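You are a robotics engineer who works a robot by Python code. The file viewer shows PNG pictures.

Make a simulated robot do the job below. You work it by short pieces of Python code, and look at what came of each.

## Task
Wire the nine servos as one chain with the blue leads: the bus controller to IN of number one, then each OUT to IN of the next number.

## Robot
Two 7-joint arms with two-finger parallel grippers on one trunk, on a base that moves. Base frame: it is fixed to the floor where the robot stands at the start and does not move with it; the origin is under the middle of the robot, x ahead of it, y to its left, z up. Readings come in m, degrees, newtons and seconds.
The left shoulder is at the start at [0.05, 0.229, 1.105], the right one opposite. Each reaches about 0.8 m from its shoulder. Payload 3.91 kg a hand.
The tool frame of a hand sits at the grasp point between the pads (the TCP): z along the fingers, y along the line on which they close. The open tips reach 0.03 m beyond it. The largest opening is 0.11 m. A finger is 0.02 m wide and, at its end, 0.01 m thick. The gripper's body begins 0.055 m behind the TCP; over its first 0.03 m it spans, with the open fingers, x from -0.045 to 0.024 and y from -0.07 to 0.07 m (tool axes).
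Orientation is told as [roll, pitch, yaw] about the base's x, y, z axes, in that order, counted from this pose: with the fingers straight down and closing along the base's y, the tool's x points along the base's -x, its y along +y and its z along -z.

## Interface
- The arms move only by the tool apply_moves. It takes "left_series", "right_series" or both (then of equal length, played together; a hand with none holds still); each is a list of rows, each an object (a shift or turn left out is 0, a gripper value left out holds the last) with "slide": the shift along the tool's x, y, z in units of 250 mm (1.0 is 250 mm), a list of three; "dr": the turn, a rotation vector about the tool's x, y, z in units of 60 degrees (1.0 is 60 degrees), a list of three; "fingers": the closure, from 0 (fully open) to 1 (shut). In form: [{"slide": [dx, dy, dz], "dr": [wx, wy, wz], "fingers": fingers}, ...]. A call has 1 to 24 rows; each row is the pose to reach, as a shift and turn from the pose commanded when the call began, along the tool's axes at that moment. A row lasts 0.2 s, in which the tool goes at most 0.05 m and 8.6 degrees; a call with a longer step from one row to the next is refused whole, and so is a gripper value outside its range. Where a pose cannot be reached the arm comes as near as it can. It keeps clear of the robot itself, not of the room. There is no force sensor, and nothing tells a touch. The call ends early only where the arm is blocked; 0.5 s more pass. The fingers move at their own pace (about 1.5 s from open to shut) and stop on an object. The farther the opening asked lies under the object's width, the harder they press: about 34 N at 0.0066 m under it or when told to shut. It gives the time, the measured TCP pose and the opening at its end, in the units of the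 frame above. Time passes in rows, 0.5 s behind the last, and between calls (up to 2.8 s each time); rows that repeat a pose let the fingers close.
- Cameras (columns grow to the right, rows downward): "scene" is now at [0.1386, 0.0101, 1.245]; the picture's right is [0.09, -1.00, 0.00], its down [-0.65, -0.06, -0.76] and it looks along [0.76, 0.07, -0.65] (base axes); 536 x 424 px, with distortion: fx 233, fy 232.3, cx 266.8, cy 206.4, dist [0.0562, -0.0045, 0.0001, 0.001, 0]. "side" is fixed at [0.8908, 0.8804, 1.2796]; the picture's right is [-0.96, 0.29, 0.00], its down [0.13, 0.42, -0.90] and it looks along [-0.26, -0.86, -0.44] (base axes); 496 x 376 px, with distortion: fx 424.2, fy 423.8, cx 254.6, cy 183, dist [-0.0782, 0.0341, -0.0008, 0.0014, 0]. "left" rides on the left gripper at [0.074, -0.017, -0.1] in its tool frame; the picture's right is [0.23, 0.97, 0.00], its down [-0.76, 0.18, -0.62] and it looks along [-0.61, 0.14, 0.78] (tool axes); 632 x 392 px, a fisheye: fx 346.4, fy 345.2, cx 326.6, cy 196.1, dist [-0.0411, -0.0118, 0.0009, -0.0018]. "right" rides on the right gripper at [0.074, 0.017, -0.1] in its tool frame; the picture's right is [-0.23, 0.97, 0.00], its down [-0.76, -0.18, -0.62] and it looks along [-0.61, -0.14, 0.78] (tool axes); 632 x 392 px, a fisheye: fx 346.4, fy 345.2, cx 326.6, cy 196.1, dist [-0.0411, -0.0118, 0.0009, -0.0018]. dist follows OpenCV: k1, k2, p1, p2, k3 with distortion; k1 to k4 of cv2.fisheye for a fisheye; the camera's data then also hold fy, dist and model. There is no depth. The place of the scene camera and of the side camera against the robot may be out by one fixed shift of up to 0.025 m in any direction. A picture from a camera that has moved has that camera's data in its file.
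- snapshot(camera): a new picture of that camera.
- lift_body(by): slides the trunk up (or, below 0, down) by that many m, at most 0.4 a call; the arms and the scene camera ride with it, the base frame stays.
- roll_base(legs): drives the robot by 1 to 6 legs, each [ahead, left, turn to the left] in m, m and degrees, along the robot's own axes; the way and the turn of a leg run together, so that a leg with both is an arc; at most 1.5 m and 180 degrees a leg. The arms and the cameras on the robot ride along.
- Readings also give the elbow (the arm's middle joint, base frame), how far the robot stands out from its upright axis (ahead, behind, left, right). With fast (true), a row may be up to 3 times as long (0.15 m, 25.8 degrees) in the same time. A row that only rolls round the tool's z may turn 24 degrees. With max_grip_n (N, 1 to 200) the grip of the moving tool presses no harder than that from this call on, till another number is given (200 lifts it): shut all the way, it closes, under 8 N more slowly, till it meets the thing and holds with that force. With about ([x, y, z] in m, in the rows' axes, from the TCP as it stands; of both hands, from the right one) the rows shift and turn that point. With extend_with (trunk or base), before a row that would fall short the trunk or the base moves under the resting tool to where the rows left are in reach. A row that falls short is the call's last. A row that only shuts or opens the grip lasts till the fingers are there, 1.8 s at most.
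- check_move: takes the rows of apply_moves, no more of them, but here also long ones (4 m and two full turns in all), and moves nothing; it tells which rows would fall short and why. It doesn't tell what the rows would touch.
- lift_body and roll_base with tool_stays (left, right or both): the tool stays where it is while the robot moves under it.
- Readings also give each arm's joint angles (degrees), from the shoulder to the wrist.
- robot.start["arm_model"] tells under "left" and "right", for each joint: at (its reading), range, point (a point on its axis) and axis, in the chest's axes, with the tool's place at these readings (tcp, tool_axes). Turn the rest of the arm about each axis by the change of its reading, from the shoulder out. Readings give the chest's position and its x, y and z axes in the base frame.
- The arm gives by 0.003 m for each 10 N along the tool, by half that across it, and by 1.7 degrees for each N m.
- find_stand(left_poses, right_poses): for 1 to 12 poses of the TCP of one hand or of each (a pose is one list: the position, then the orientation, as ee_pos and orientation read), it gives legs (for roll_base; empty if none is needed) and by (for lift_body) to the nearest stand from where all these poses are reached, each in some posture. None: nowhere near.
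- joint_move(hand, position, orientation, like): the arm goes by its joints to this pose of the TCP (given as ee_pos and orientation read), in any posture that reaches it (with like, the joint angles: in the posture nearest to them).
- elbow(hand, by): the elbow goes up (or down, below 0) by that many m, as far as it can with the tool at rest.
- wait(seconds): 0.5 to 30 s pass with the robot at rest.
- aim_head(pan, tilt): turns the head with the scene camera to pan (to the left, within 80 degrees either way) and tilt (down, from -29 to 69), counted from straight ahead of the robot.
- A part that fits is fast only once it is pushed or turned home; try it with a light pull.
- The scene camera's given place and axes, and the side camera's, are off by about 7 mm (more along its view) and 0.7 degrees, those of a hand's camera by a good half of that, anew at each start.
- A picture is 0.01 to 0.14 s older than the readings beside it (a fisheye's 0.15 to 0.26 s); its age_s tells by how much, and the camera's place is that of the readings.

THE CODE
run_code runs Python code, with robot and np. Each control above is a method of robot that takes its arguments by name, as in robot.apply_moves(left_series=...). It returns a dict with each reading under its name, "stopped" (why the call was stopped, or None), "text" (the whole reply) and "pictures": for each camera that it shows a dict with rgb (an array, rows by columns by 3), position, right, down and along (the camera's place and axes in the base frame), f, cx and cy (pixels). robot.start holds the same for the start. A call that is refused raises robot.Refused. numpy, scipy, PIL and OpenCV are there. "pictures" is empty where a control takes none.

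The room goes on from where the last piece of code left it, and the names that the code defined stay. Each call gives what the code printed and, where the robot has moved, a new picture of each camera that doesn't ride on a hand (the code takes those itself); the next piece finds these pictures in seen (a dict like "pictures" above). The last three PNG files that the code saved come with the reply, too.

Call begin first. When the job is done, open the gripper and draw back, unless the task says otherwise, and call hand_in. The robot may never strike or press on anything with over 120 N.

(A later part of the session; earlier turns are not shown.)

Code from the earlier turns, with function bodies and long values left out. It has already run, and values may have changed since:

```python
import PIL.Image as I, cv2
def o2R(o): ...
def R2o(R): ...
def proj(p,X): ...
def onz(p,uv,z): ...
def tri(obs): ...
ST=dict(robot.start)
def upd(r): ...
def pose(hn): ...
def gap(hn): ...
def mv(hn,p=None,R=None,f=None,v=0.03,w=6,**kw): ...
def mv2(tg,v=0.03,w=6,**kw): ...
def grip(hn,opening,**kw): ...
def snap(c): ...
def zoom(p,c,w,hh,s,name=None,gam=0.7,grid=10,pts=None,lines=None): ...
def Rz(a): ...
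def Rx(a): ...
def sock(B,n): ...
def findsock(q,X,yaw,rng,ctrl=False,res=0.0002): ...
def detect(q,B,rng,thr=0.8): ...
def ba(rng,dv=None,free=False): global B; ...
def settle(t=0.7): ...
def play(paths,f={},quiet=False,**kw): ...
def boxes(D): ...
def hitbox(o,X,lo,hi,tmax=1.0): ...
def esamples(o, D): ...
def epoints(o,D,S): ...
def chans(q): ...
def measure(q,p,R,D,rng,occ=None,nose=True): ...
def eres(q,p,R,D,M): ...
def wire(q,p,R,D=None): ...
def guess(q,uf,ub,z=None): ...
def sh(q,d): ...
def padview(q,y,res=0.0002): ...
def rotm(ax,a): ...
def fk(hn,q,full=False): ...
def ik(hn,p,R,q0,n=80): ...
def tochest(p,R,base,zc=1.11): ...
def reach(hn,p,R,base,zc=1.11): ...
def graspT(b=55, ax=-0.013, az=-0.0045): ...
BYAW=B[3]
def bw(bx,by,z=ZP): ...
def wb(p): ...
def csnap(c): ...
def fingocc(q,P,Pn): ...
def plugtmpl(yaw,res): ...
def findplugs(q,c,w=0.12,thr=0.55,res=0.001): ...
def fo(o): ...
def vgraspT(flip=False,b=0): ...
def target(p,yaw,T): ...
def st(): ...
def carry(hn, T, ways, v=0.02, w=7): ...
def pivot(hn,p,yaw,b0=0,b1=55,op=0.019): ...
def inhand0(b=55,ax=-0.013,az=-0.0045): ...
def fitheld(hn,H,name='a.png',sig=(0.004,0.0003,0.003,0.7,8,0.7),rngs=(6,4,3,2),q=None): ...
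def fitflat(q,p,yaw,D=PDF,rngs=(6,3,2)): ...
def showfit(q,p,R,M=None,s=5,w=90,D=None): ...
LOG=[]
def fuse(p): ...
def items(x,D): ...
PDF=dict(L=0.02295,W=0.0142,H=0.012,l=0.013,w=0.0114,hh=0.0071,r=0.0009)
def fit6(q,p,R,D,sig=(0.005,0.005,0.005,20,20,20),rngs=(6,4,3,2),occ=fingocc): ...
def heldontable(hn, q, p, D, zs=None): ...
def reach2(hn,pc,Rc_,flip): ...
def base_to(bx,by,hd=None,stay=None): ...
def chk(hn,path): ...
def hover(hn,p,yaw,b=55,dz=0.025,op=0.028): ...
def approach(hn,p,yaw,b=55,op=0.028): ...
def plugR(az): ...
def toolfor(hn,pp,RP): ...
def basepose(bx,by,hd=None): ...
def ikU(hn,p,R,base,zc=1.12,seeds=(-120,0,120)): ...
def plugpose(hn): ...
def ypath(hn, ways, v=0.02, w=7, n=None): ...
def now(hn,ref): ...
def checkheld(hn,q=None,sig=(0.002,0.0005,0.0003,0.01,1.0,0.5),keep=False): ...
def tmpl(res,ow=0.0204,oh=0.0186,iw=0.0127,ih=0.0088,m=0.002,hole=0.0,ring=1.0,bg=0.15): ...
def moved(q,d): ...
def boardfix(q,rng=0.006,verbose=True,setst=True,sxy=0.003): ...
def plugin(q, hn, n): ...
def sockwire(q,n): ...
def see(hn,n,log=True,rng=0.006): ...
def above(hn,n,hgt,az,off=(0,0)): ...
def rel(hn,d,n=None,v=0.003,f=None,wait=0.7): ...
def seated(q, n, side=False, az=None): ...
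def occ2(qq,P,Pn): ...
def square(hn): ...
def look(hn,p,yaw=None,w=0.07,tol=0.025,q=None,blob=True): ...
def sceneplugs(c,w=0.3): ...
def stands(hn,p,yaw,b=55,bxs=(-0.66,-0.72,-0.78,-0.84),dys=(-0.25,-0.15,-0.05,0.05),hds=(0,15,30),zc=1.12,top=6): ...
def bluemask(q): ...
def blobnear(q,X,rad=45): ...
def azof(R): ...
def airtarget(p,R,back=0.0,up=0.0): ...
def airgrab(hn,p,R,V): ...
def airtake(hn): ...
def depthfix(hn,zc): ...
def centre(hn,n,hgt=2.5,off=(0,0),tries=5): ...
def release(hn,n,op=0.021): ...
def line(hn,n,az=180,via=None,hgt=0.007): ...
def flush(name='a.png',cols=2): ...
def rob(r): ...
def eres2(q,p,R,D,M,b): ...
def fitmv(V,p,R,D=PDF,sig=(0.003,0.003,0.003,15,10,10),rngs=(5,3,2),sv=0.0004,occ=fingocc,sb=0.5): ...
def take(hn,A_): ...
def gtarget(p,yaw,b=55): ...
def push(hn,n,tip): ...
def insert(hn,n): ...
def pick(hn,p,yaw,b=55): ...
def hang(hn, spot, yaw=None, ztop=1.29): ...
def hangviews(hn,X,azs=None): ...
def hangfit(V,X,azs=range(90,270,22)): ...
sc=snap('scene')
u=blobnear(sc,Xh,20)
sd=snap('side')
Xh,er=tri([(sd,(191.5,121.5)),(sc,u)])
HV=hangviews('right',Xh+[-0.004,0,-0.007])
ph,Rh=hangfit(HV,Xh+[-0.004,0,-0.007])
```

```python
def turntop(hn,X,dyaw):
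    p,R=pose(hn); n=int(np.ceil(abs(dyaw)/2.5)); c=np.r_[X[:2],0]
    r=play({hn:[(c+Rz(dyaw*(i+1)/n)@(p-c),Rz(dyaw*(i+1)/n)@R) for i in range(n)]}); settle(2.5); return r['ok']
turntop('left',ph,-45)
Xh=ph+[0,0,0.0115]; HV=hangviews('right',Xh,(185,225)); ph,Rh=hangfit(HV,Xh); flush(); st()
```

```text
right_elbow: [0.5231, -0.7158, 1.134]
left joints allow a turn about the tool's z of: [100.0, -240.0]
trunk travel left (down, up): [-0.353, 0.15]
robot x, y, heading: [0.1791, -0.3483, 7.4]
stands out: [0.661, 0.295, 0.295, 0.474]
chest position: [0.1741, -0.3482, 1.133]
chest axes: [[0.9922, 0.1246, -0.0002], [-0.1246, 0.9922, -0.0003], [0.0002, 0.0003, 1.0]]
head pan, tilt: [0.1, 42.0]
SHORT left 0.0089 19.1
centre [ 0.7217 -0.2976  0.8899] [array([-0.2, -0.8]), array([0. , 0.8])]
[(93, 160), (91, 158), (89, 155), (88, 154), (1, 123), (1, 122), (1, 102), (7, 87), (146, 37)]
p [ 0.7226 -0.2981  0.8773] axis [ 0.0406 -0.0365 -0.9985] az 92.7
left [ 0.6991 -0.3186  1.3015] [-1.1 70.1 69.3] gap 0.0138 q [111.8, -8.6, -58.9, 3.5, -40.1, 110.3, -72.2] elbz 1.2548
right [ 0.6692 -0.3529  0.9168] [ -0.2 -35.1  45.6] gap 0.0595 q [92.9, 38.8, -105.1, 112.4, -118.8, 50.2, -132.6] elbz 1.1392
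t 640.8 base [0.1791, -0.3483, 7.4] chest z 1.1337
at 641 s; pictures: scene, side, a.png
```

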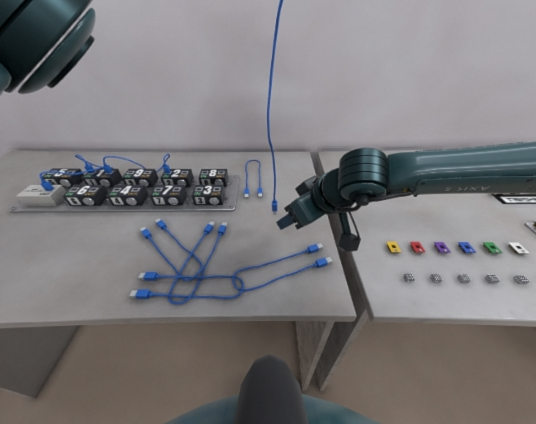

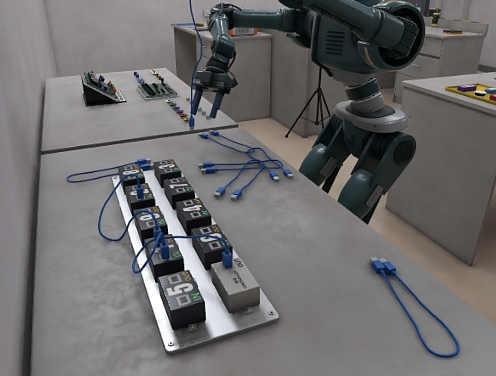

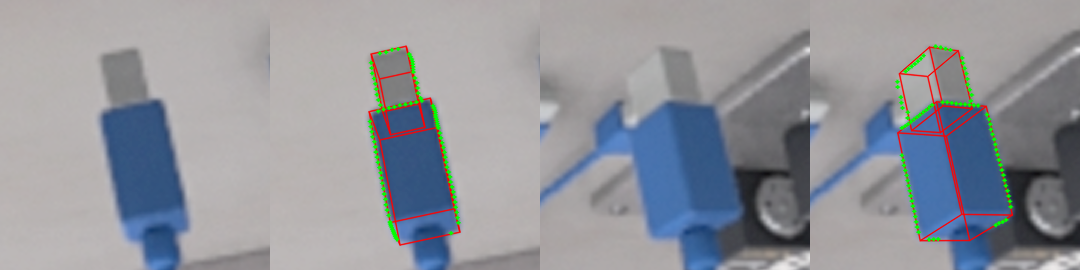

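```python
def flipR(R): return R@Rx(180)
def airopts(hn,p,R,bases=None):
    b0=ST['robot x, y, heading']; zc=ST['chest position'][2]
    for base in bases or [b0]:
        for RR in(R,flipR(R)):
            o=[]
            for sd_ in(-140,-40,120):
                s,q,ez=ikU(hn,*airtarget(p,RR),base,zc,seeds=(sd_,))
                if s>0 and not any(abs(q[6]-x[1][6])<40 for x in o): o.append((round(s),q.round()))
            print(np.round(base,2),'az',round(azof(RR)%360),o)
airopts('right',ph,Rh,[ST['robot x, y, heading'],basepose(-0.72,-0.40,25),basepose(-0.66,-0.45,20)])
```

```text
[ 0.18 -0.35  7.4 ] az 93 []
[ 0.18 -0.35  7.4 ] az 273 [(32, array([ 80.,  29., -86.,  81., -80.,  60., 140.]))]
[ 0.17 -0.34 25.  ] az 93 [(12, array([  97.,    9., -121.,   62.,  -83.,  103.,  -19.]))]
[ 0.17 -0.34 25.  ] az 273 [(25, array([ 77.,  58., -84.,  99., -82.,  56., 147.]))]
[ 0.24 -0.38 20.  ] az 93 [(11, array([  97.,   -5., -120.,   59.,  -78.,  104.,  -13.]))]
[ 0.24 -0.38 20.  ] az 273 [(10, array([ 66.,  46., -71., 106., -98.,  63., 162.]))]
at 641 s; pictures: none, as the robot has not moved
```

```python
def nearaz(R,az,step=180):
    return min([R@Rx(k) for k in range(0,360,step)],key=lambda r:abs((azof(r)-az+180)%360-180))
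def spin(hn,p,R,az0,daz):
    R=nearaz(R,az0,90); mv(hn,*airtarget(p,R,0.05,0.005),f=fo(0.036)); mv(hn,*airtarget(p,R),v=0.008); grip(hn,0.0); settle(0.5); print('gap',gap(hn))
    n=int(np.ceil(abs(daz)/4)); play({hn:[airtarget(p,Rz(daz*(i+1)/n)@R) for i in range(n)]}); settle(1)
    grip(hn,0.04); settle(1); R=Rz(daz)@R; mv(hn,*airtarget(p,R,0.055,0.005),v=0.01); settle(1)
spin('right',ph,Rh,183,-55)
Xh=ph+[0,0,0.0115]; HV=[csnap('right')]
for az in(175,215): mv('right',*airtarget(ph,plugR(az),0.055,0.005),f=fo(0.06)); HV.append(csnap('right'))
ph,Rh=hangfit(HV[1:],Xh); flush(); st()
```

```text
gap 0.012
SHORT right 0.0034 0.1
centre [ 0.719  -0.2941  0.8893] [array([0.4, 1.3]), array([-0.1, -1.3])]
[(66, 152), (67, 152), (169, 118), (85, 106), (166, 105), (85, 105), (166, 104), (164, 100), (89, 93)]
p [ 0.7185 -0.2949  0.8777] axis [ 0.0169 -0.0443 -0.9989] az -113.7
left [ 0.6987 -0.3201  1.3003] [-1.1 70.1 69.3] gap 0.0138 q [112.0, -9.0, -57.2, 2.7, -41.9, 110.6, -72.4] elbz 1.2573
right [ 0.6616 -0.3404  0.9173] [  0.1 -35.   35. ] gap 0.0598 q [93.6, 34.2, -105.7, 114.0, -125.1, 57.4, -115.0] elbz 1.1429
t 662.5 base [0.1791, -0.3483, 7.4] chest z 1.1333
at 662 s; pictures: scene, side, a.png
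```

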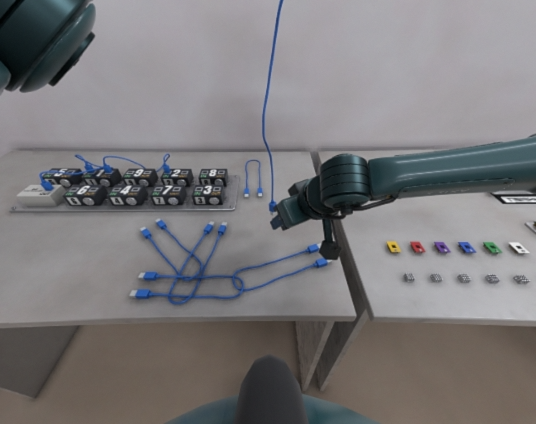

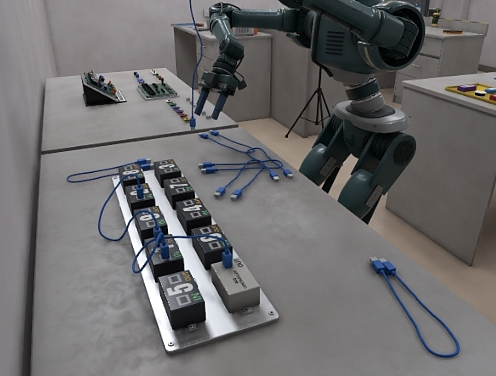

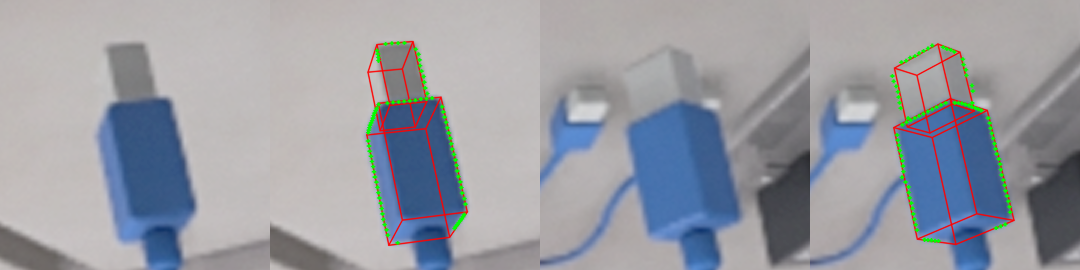

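```python
st()
Rh=nearaz(Rh,246); airopts('right',ph,Rh)
print(chk('right',[airtarget(ph,Rh,0.05,0.005),airtarget(ph,Rh)]))
```

```text
left [ 0.6987 -0.3201  1.3003] [-1.1 70.1 69.3] gap 0.0138 q [112.0, -9.0, -57.2, 2.7, -41.9, 110.6, -72.4] elbz 1.2573
right [ 0.6616 -0.3404  0.9173] [  0.1 -35.   35. ] gap 0.0598 q [93.6, 34.2, -105.7, 114.0, -125.1, 57.4, -115.0] elbz 1.1429
t 662.5 base [0.1791, -0.3483, 7.4] chest z 1.1333
[ 0.18 -0.35  7.4 ] az 246 [(10, array([  41.,    9.,  -30.,   95., -139.,   93.,  162.]))]
[ 0.18 -0.35  7.4 ] az 66 []
right hand would fall short: row 2 (row 2: joint 7 at its end (1 is at the shoulder); short by 0.039 m and 1.0 degrees; another posture of the arm reaches the last pose; with extend_with the robot looks for a place from which the rows are in reach)
at 662 s; pictures: scene, side
```

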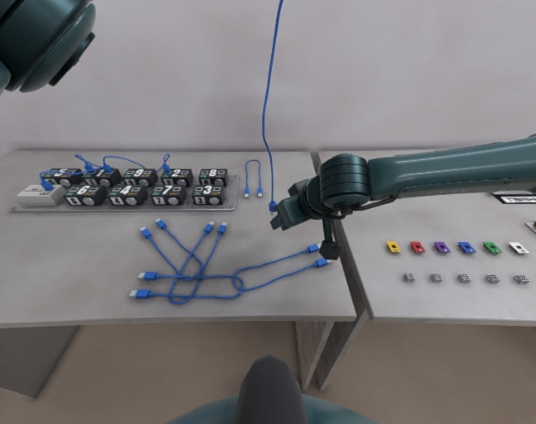

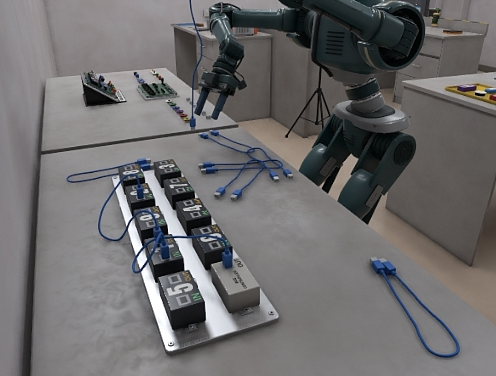

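```python
def flipwrist(hn):
    q=list(ST[hn+'_joint angles']); q[4]+=180 if q[4]<0 else -180; q[5]=-q[5]; q[6]+=180 if q[6]<0 else -180
    p,R=pose(hn); r=upd(robot.joint_move(hand=hn,position=[float(x) for x in p],orientation=[float(x) for x in R2o(R)],like=q)); settle(); print(q,ST[hn+'_joint angles'])
mv('right',*airtarget(ph,plugR(215),0.12,0.03)); mv('right',bw(-0.26,-0.72,1.10),o2R([0,-35,10]))
flipwrist('right'); st()
```

```text
[115.7, 75.0, -93.7, 121.0, 82.6, -79.2, 44.0] [108.8, 75.2, -86.1, 121.1, 81.6, -81.0, 43.6]
left [ 0.6988 -0.32    1.3002] [-1.1 70.1 69.3] gap 0.0138 q [112.0, -9.1, -55.9, 2.5, -43.2, 110.7, -72.5] elbz 1.2551
right [ 0.6667 -0.6042  1.1003] [ -0.1 -35.   10.4] gap 0.0598 q [108.8, 75.2, -86.1, 121.1, 81.6, -81.0, 43.6] elbz 1.1676
t 672.6 base [0.1791, -0.3483, 7.4] chest z 1.1334
at 673 s; pictures: scene, side
```

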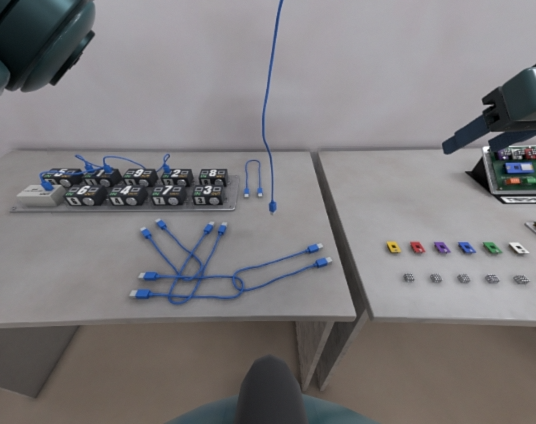

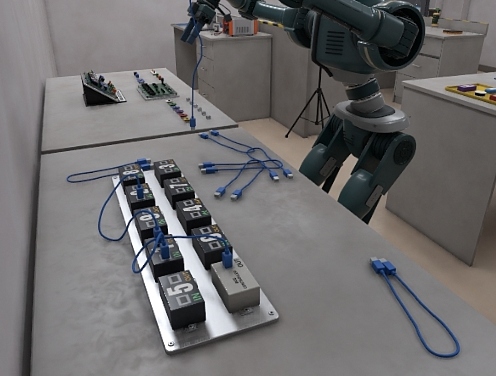

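```python
Xh=ph+[0,0,0.0115]; HV=hangviews('right',Xh,(205,250)); ph,Rh=hangfit(HV,Xh,azs=(225,245,265,335)); Rh=nearaz(Rh,246)
q0=airgrab('right',ph,Rh,HV); flush(); st()
```

```text
centre [ 0.7193 -0.2937  0.8894] [array([0.1, 0.4]), array([-0. , -0.4])]
[(69, 146), (67, 144), (63, 142), (161, 85)]
p [ 0.7188 -0.2945  0.8773] axis [ 0.0045 -0.052  -0.9986] az -111.1
p [ 0.7189 -0.2946  0.8773] axis [ 0.003  -0.0547 -0.9985] az -112.4 225
  off [ 0.9 -0.8  0.6] [1.8 0.4 0. ] az -114.0 314 86
  off [-0.2  0.1 -1. ] [-0.3 -0.5 -0.2] az -113.9 304 75
left [ 0.6988 -0.32    1.3002] [-1.1 70.1 69.4] gap 0.0138 q [111.4, -8.2, -54.8, 4.8, -44.1, 109.9, -71.6] elbz 1.254
right [ 0.7107 -0.3113  0.9115] [ -2.1 -32.6  67. ] gap 0.0395 q [91.7, 29.9, -103.5, 93.0, 85.7, -45.0, 6.2] elbz 1.1362
t 686.9 base [0.1791, -0.3483, 7.4] chest z 1.1324
at 687 s; pictures: scene, side, a.png
```

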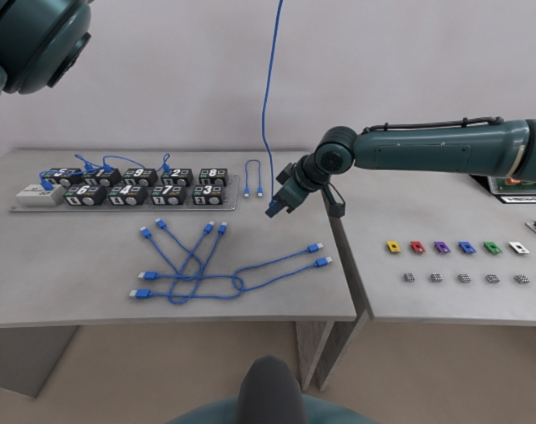

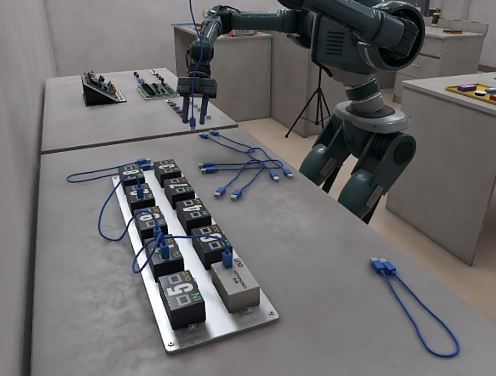

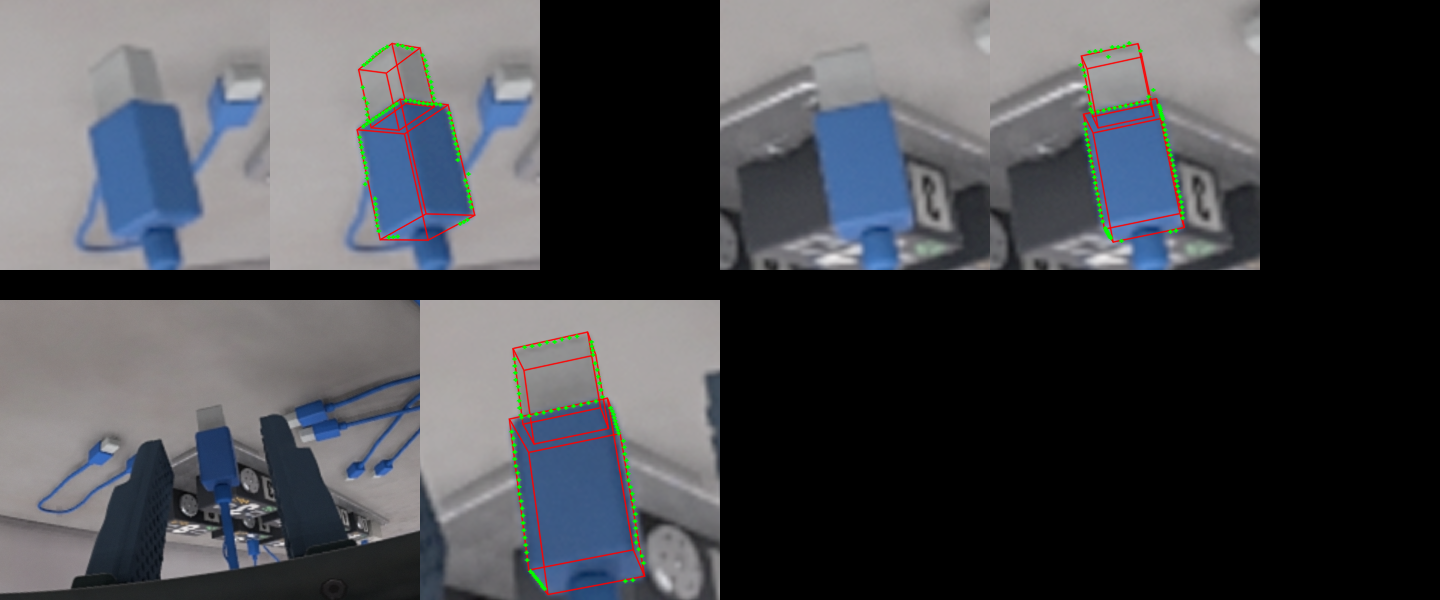

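```python
def pairup(top,low,lowyaw):
    sg=1 if top=='left' else -1; c=wb(plugpose(low)[0]); c[0]=min(c[0],-0.2); Y=lambda a:BYAW+sg*a
    play({top:ypath(top,[now(top,Y(90)),(bw(c[0]+0.03,c[1]+sg*0.10,1.16),Y(85),45)],v=0.015,w=4)})
    play({top:ypath(top,[now(top,Y(85)),(bw(c[0]+0.03,c[1]+sg*0.16,1.05),Y(65),20)],n=[16]),low:ypath(low,[now(low,lowyaw),(bw(c[0],c[1]-sg*0.05,1.0),BYAW,-35)],n=[16])})
    play({top:ypath(top,[now(top,Y(65)),(bw(c[0]+0.03,c[1]+sg*0.16,1.04),BYAW,0),(bw(c[0]+0.03,c[1]+sg*0.16,1.03),BYAW,-35)])})
airtake('right'); pairup('left','right',67)
checkheld('left'); checkheld('right'); flush(); st()
```

```text
check right shift [ 0.3445  0.01   -0.0001] rot [ 0.  0. -0.] err 0.17 37 gap 0.0139
[ 2.1977 -0.01   38.2928] 35.48324164307484
check left shift [-0.2734  0.1547  0.0436] rot [-0.  -0.1 -0.3] err 0.15 37 gap 0.0138
check right shift [-0.0496  0.0296 -0.0168] rot [-0.   0.9 -0. ] err 0.12 36 gap 0.0139
left [ 0.6774 -0.1384  1.0605] [  0.1 -35.    6.4] gap 0.0138 q [103.3, 41.0, -90.6, 109.4, -110.5, 81.4, -110.6] elbz 1.1917
right [ 0.6771 -0.3505  1.0325] [  0.1 -34.6   7. ] gap 0.0139 q [109.3, 27.6, -101.4, 110.3, 70.4, -77.9, 86.3] elbz 1.2242
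t 700.7 base [0.1791, -0.3483, 7.4] chest z 1.1346
at 701 s; pictures: scene, side, a.png
```

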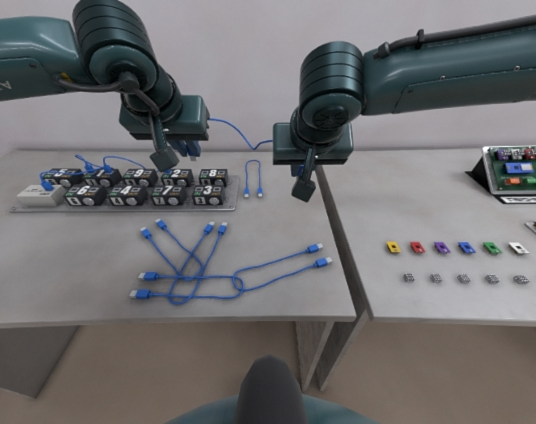

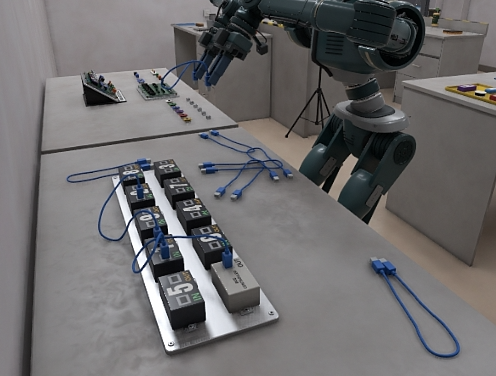

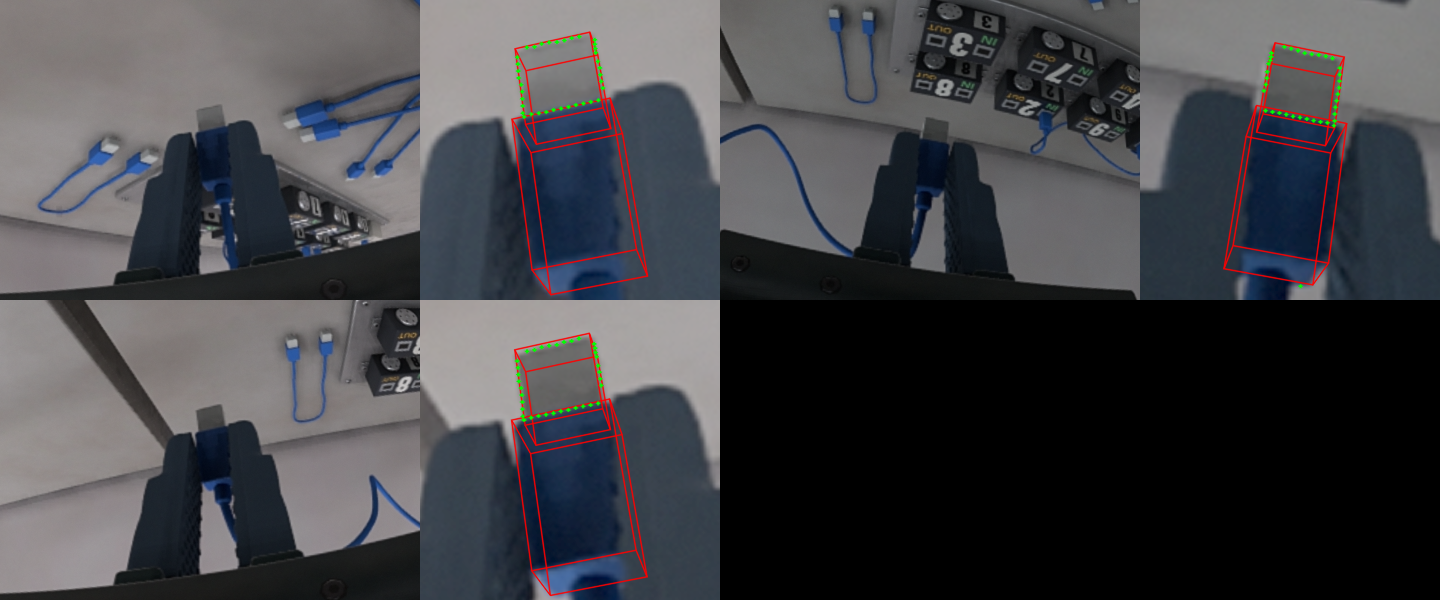

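```python
base_to(-0.62,-0.19)
mv2({'left':above('left','2o',0.09,180,(0,-0.01)),'right':above('right','8o',0.12,180,(0,-0.10))},v=0.02)
mv2({'left':above('left','2o',0.03,180,(0,-0.01)),'right':above('right','8o',0.08,180,(0,-0.10))},v=0.015)
line('left','2o'); flush()
```

```text
base [-0.621  -0.1939] 6.6 0]
fix [-0.   0.6 -0.2] [ 0.08 -0.01  0.08] ['7i', '9i', '9o', '8i', '8o'] rms 0.05
  tip [-0.91  0.06  4.84] tilt [-0.1   0.14] turn -0.24 gap 0.0138
at 712 s; pictures: scene, side, a.png
```

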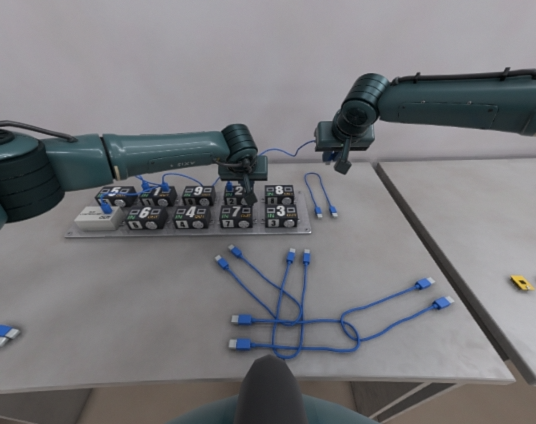

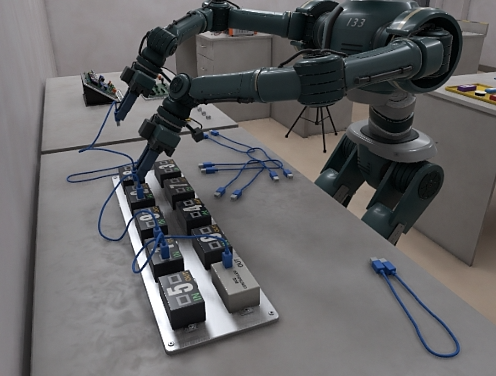

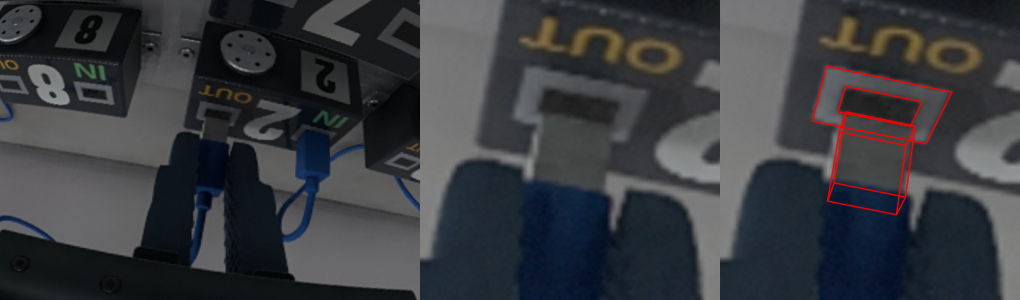

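```python
ok=insert('left','2o')
if ok:
    release('left','2o'); mv('left',bw(-0.17,0.05,1.02),o2R([0,-20,20]))
    mv('right',*above('right','3i',0.06,180,(-0.04,-0.02)),v=0.015); mv('right',*above('right','3i',0.025,180,(-0.02,0)),v=0.015); line('right','3i')
flush()
```

```text
centred [-0.03 -0.42  1.8 ] [-0.1  0.1] -0.2 ['7i', '9i', '9o', '8i', '8o']
-2.2>(0.5 -0.7 -1.2) -3.4>(0.1 -0.2 -1.7) -4.6>(0.1 0.1 -2.0) -5.8>(0.1 0.2 -3.6) -11.8>(0.1 0.2 -7.7) -14.8>(0.1 0.1 -8.7) -17.8>(0.1 0.1 -12.7) -20.8>(0.1 0.1 -13.0) -12.2>(-0.0 0.1 -13.0)
HOME -13.04
seat 2o [-0.14 -0.71  0.56] err 0.27 71
fix [ 0.5 -0.6 -0. ] [0.01 0.01 0.07] ['4o', '7i', '7o', '3o', '9i', '9o'] rms 0.04
  tip [0.13 0.72 5.31] tilt [-0.4  -0.06] turn 0.12 gap 0.0139
at 748 s; pictures: scene, side, a.png
```

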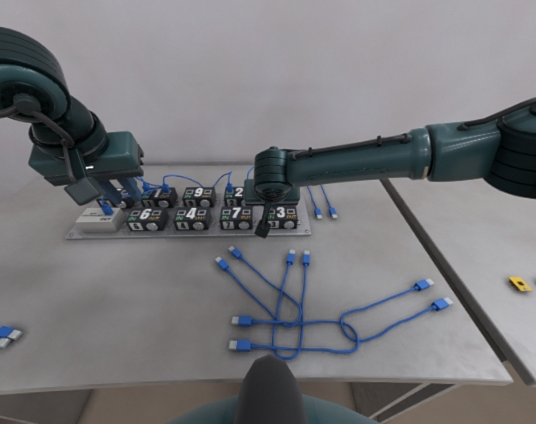

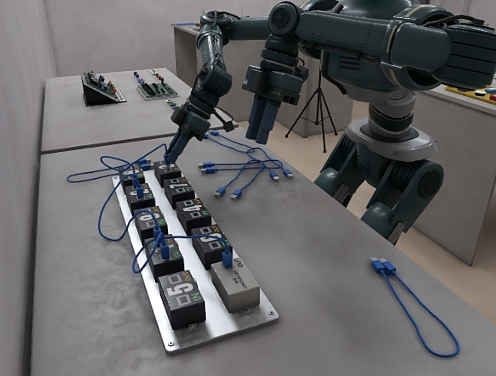

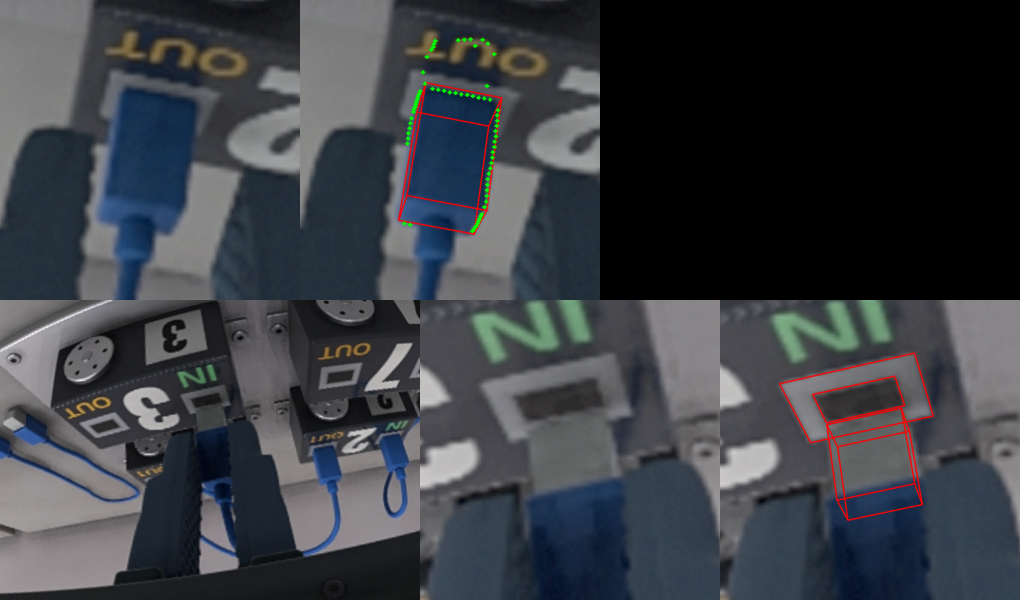

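```python
ok=insert('right','3i')
if ok:
    release('right','3i'); mv('right',bw(-0.04,-0.2,1.03),o2R([0,0,7]),f=0); LOG.append(csnap('right')['rgb'][:300]); mv('right',bw(-0.2,-0.45,1.03),o2R([0,0,-10]))
flush()
```

```text
centred [0.16 0.62 2.63] [-0.4 -0.1] 0.1 ['7i', '7o', '3o', '9i', '9o']
-2.2>(-0.5 0.3 -1.7) -3.4>(-0.6 0.2 -2.8) -4.6>(-0.6 0.2 -2.8) -5.8>(-0.6 0.2 -3.6) -11.8>(-0.5 0.2 -7.5) -14.8>(-0.5 0.2 -8.6) -17.8>(-0.4 0.2 -12.6) -20.8>(-0.4 0.2 -12.8) -12.0>(-0.5 0.2 -12.8)
HOME -12.75
seat 3i [-0.17  0.34  0.62] err 0.28 66
at 780 s; pictures: scene, side, a.png
```

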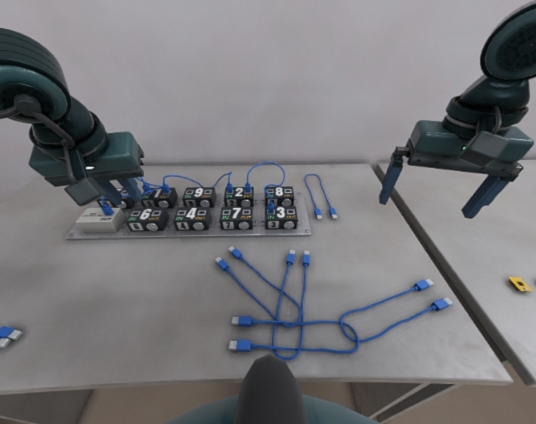

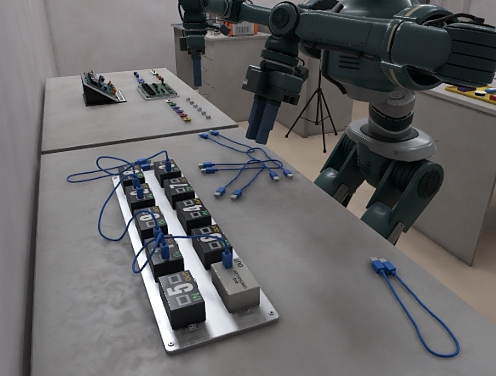

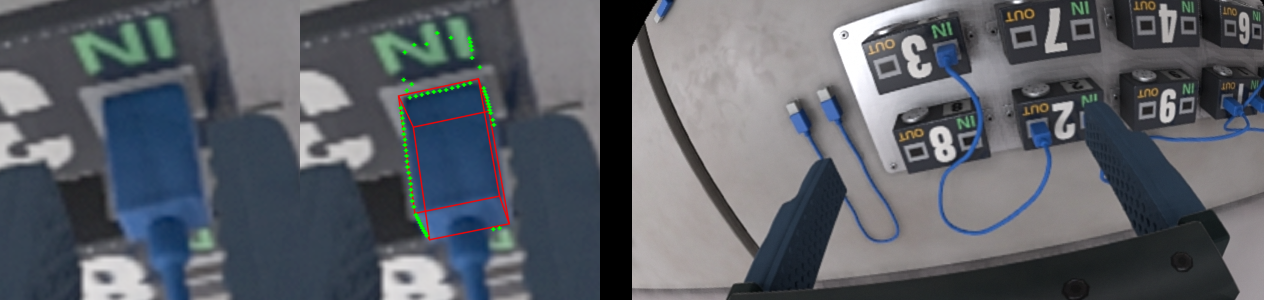

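```python
mv2({'left':(bw(-0.2,0.03,1.04),o2R([0,10,90])),'right':(bw(-0.25,-0.46,1.05),o2R([0,-10,10]))})
base_to(-0.74,-0.45)
pick('left',bw(-0.228,-0.526),-63); flush(); st()
```

```text
base [-0.7367 -0.4492] 6.7 0]
plug [ 0.6748 -0.4076] -62.4 flat err 0.13 sc [79. 37.] moved [0.8 1.1]
plug [ 0.6746 -0.4077] -62.9 flat err 0.25 sc [74. 40.] moved [-0.2 -0.2]
plug [ 0.6736 -0.407 ] -62.8 flat err 0.37 sc [58. 27.] moved [-1.   0.8]
  off [-1.0829 -0.5685  0.0858] 0.2
held left [ 1.634   0.1379 38.1006] a 35.08 dy 0.22 err 0.56 38 gap 0.0139
left [ 0.6607 -0.3786  0.8284] [  0.1  54.9 116.9] gap 0.0139 q [64.1, 27.8, -90.8, 89.3, -100.9, 23.0, -14.6] elbz 1.0123
right [ 0.5623 -0.6148  1.052 ] [ 0.  -9.6 10.2] gap 0.1095 q [106.3, 68.6, -86.2, 126.1, 98.3, -96.2, 54.8] elbz 1.1725
t 797.1 base [0.1598, -0.3929, 6.7] chest z 1.1345
at 797 s; pictures: scene, side, a.png
```

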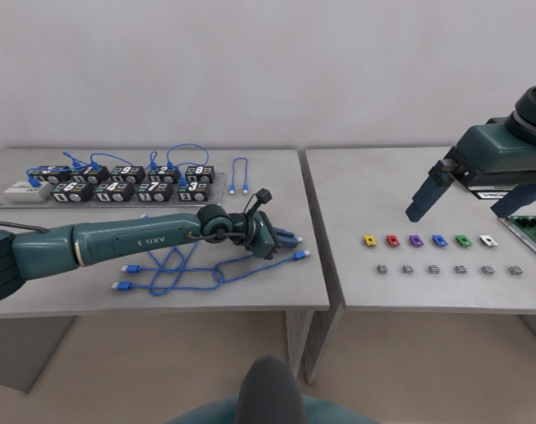

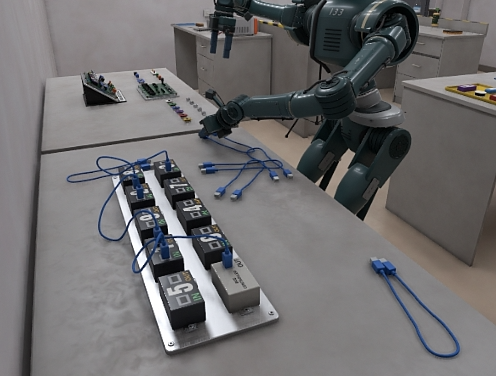

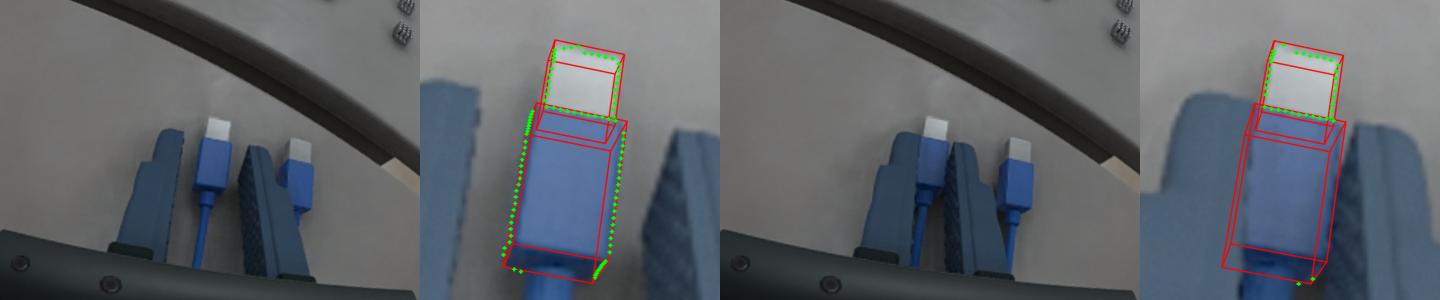

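```python
def views(name='a.png'):
    sc=snap('scene'); sd=snap('side'); LOG.append(np.hstack([cv2.resize(sc['rgb'][130:340,60:380],None,fx=1.6,fy=1.6,interpolation=cv2.INTER_CUBIC),cv2.resize(sd['rgb'][40:208,160:320],None,fx=2,fy=2,interpolation=cv2.INTER_CUBIC)]))
pn,yn,bn=now('left',117)
W=[(pn,yn,bn),(pn+[0,0,0.05],yn,50),(bw(-0.26,-0.43,0.98),100,55),(bw(-0.28,-0.34,1.04),97,60),(bw(-0.28,-0.31,1.10),97,65),(bw(-0.28,-0.29,1.15),97,65)]
play({'left':ypath('left',W[:3],v=0.012)}); views()
for k in(2,3,4): play({'left':ypath('left',W[k:k+2],v=0.008)}); views()
flush()
```

```text
at 812 s; pictures: scene, side, a.png
```

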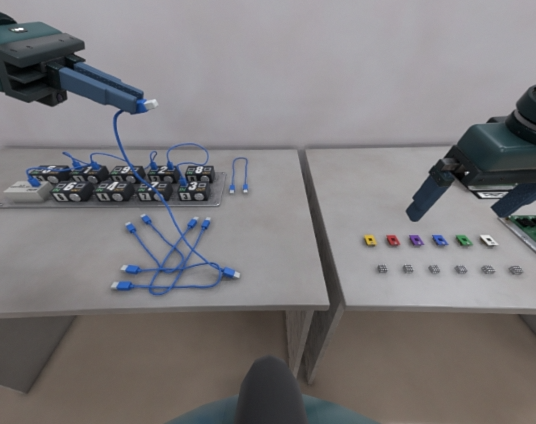

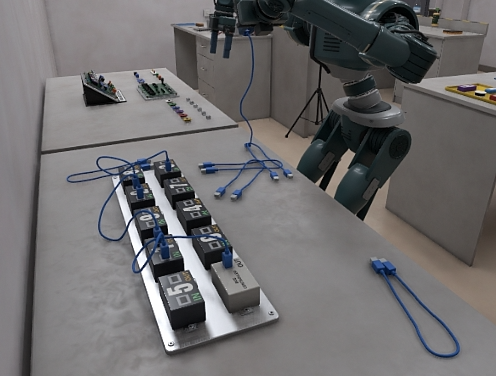

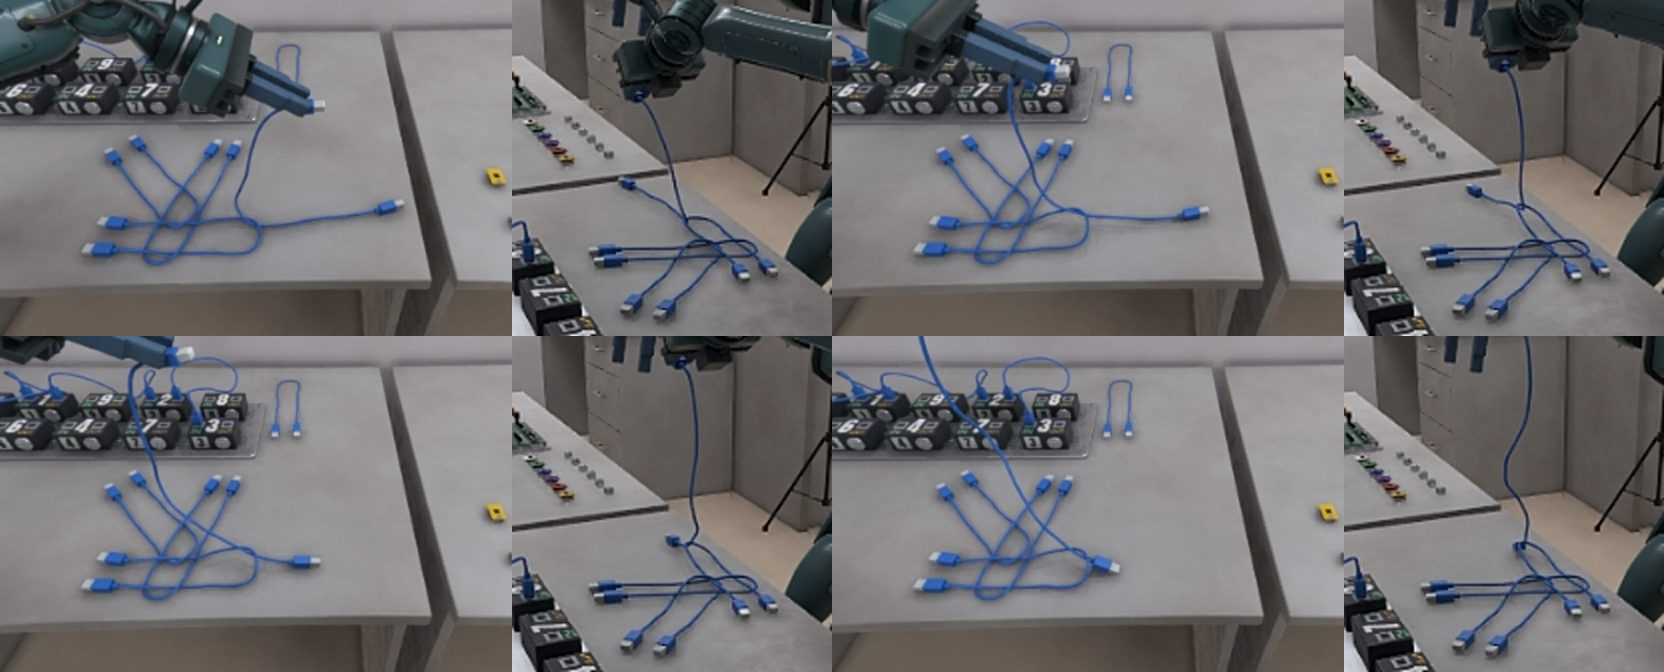

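```python
W=[now('left',97),(bw(-0.28,-0.31,1.19),97,68),(bw(-0.28,-0.32,1.23),97,70),(bw(-0.28,-0.33,1.27),97,70),(bw(-0.28,-0.33,1.30),97,70)]
for k in range(4): play({'left':ypath('left',W[k:k+2],v=0.005)}); views()
flush()
```

```text
SHORT left 0.0033 0.7
SHORT left 0.003 0.3
at 823 s; pictures: scene, side, a.png
```

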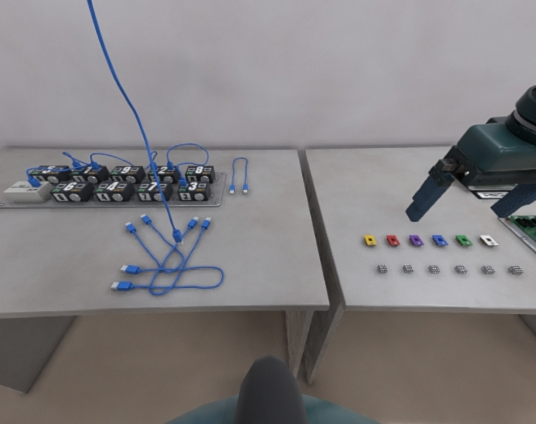

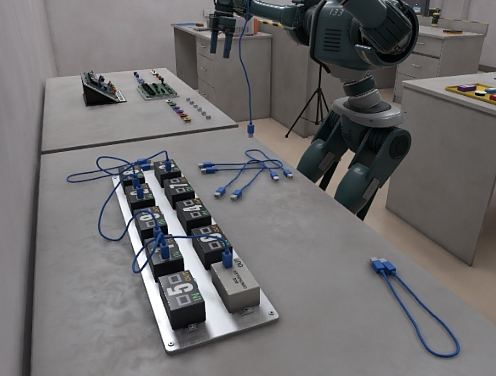

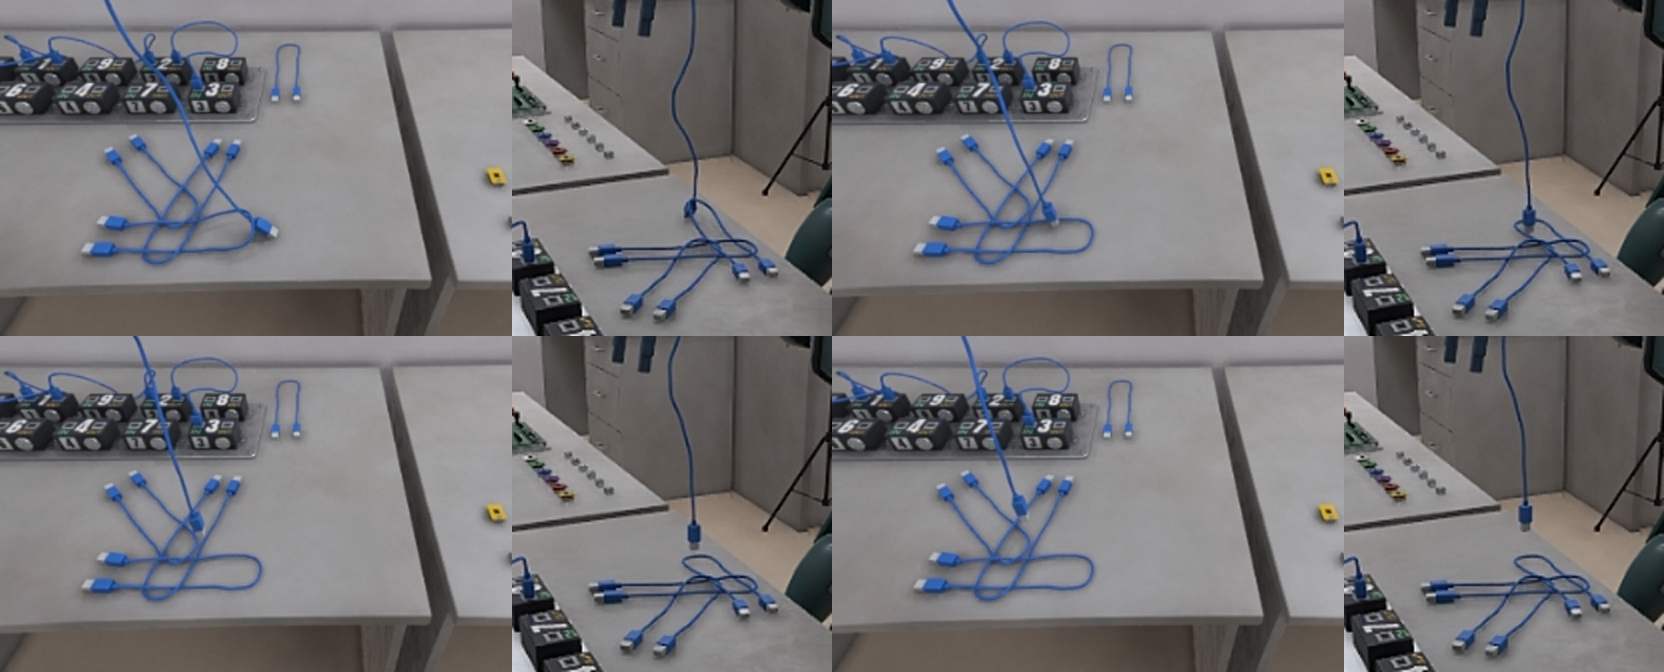

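```python
def hangpos(hn):
    pn,yn,bn=now(hn,0); return np.r_[(pn+Rz(yn)[:,0]*0.065)[:2],pn[2]-0.400]
def hanglocate(X):
    sc=snap('scene'); sd=snap('side'); o=[(c,blobnear(c,X+[0.004,0,0.01],22 if c is sc else 14)) for c in(sc,sd)]
    if all(u is not None for _,u in o):
        Y,er=tri(o); Y=Y+[-0.004,0,-0.011]; print('fixed cams',Y,(Y-X).round(3),er)
        if np.linalg.norm(Y-X)<0.04 and max(abs(np.ravel(er)))<2.5: return Y
    return X
play({'left':ypath('left',[now('left',97),(bw(-0.22,-0.495,1.30),97,70)],v=0.008)}); settle(3)
Xh=hanglocate(hangpos('left')); HV=hangviews('right',Xh,(190,235)); ph,Rh=hangfit(HV,Xh); flush(); st()
```

```text
fixed cams [ 0.6576 -0.2961  0.9002] [-0.014  0.015  0.002] [array([ 0.2, -0.4]), array([0.3, 0.2])]
SHORT right 0.0038 0.1
SHORT right 0.0041 0.0
centre [ 0.6618 -0.308   0.8993] [array([0.4, 1.3]), array([-0. , -1.4])]
[(105, 156), (106, 155), (89, 125), (89, 125), (1, 109), (5, 108), (8, 101), (79, 98), (10, 98)]
p [ 0.6621 -0.3081  0.8865] axis [-0.022  -0.0295 -0.9993] az 105.4
left [ 0.6744 -0.3382  1.3111] [ 0.1 69.8 97.1] gap 0.0139 q [103.3, 23.6, -63.4, 67.0, -46.4, 68.4, -38.1] elbz 1.2076
right [ 0.6143 -0.3568  0.9278] [ -0.3 -35.1  55. ] gap 0.0603 q [97.8, 32.6, -108.4, 115.0, 64.1, -47.2, 46.5] elbz 1.1651
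t 839.4 base [0.1598, -0.3929, 6.7] chest z 1.1329
at 839 s; pictures: scene, side, a.png
```

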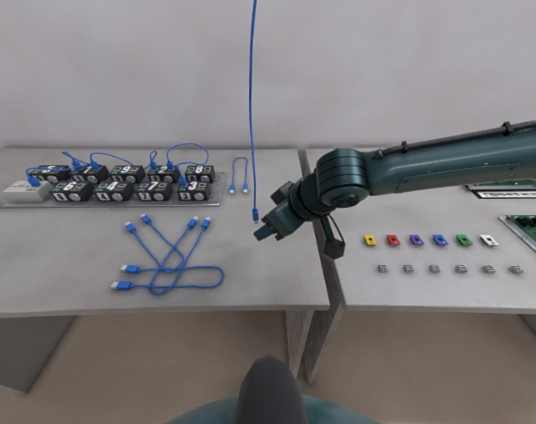

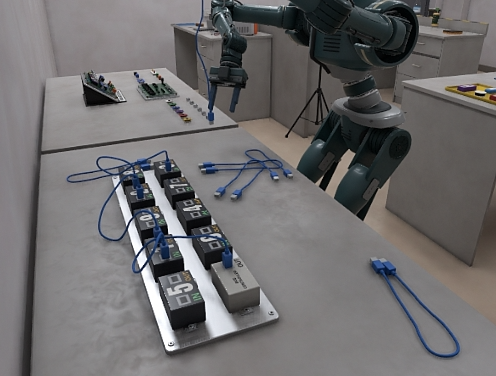

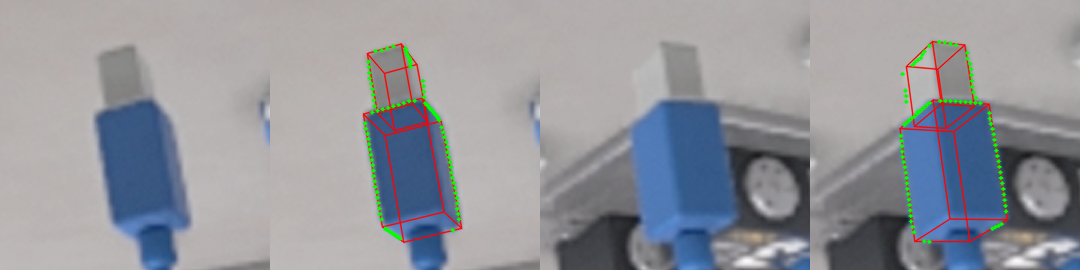

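```python
def circle(hn,p,az0,az1,back=0.055):
    n=max(1,int(np.ceil(abs(az1-az0)/6))); return play({hn:[airtarget(p,plugR(az0+(az1-az0)*(i+1)/n),back,0.005) for i in range(n)]})
Rh=nearaz(Rh,285); circle('right',ph,235,285); HV.append(csnap('right'))
ph,Rh,s,MM,VV=fitmv(HV,ph,Rh); q0=airgrab('right',ph,Rh,HV); flush(); st()
```

```text
p [ 0.6626 -0.3082  0.8859] axis [-0.0038 -0.0273 -0.9996] az -75.4 293
  off [-0.3 -2.   1. ] [0.6 0.1 0.2] az -75.7 353 59
  off [ 0.7  0.2 -0.5] [ 0.3 -0.5  0.1] az -75.9 347 55
left [ 0.6743 -0.3382  1.3111] [ 0.1 69.8 97.1] gap 0.0139 q [102.4, 24.2, -63.5, 68.2, -46.6, 67.7, -38.2] elbz 1.2119
right [ 0.6672 -0.3271  0.919 ] [  0.2 -33.9 104.3] gap 0.0402 q [86.0, 23.1, -95.5, 78.4, 113.8, -58.7, -50.8] elbz 1.1194
t 848.6 base [0.1598, -0.3929, 6.7] chest z 1.1401
at 849 s; pictures: scene, side, a.png
```

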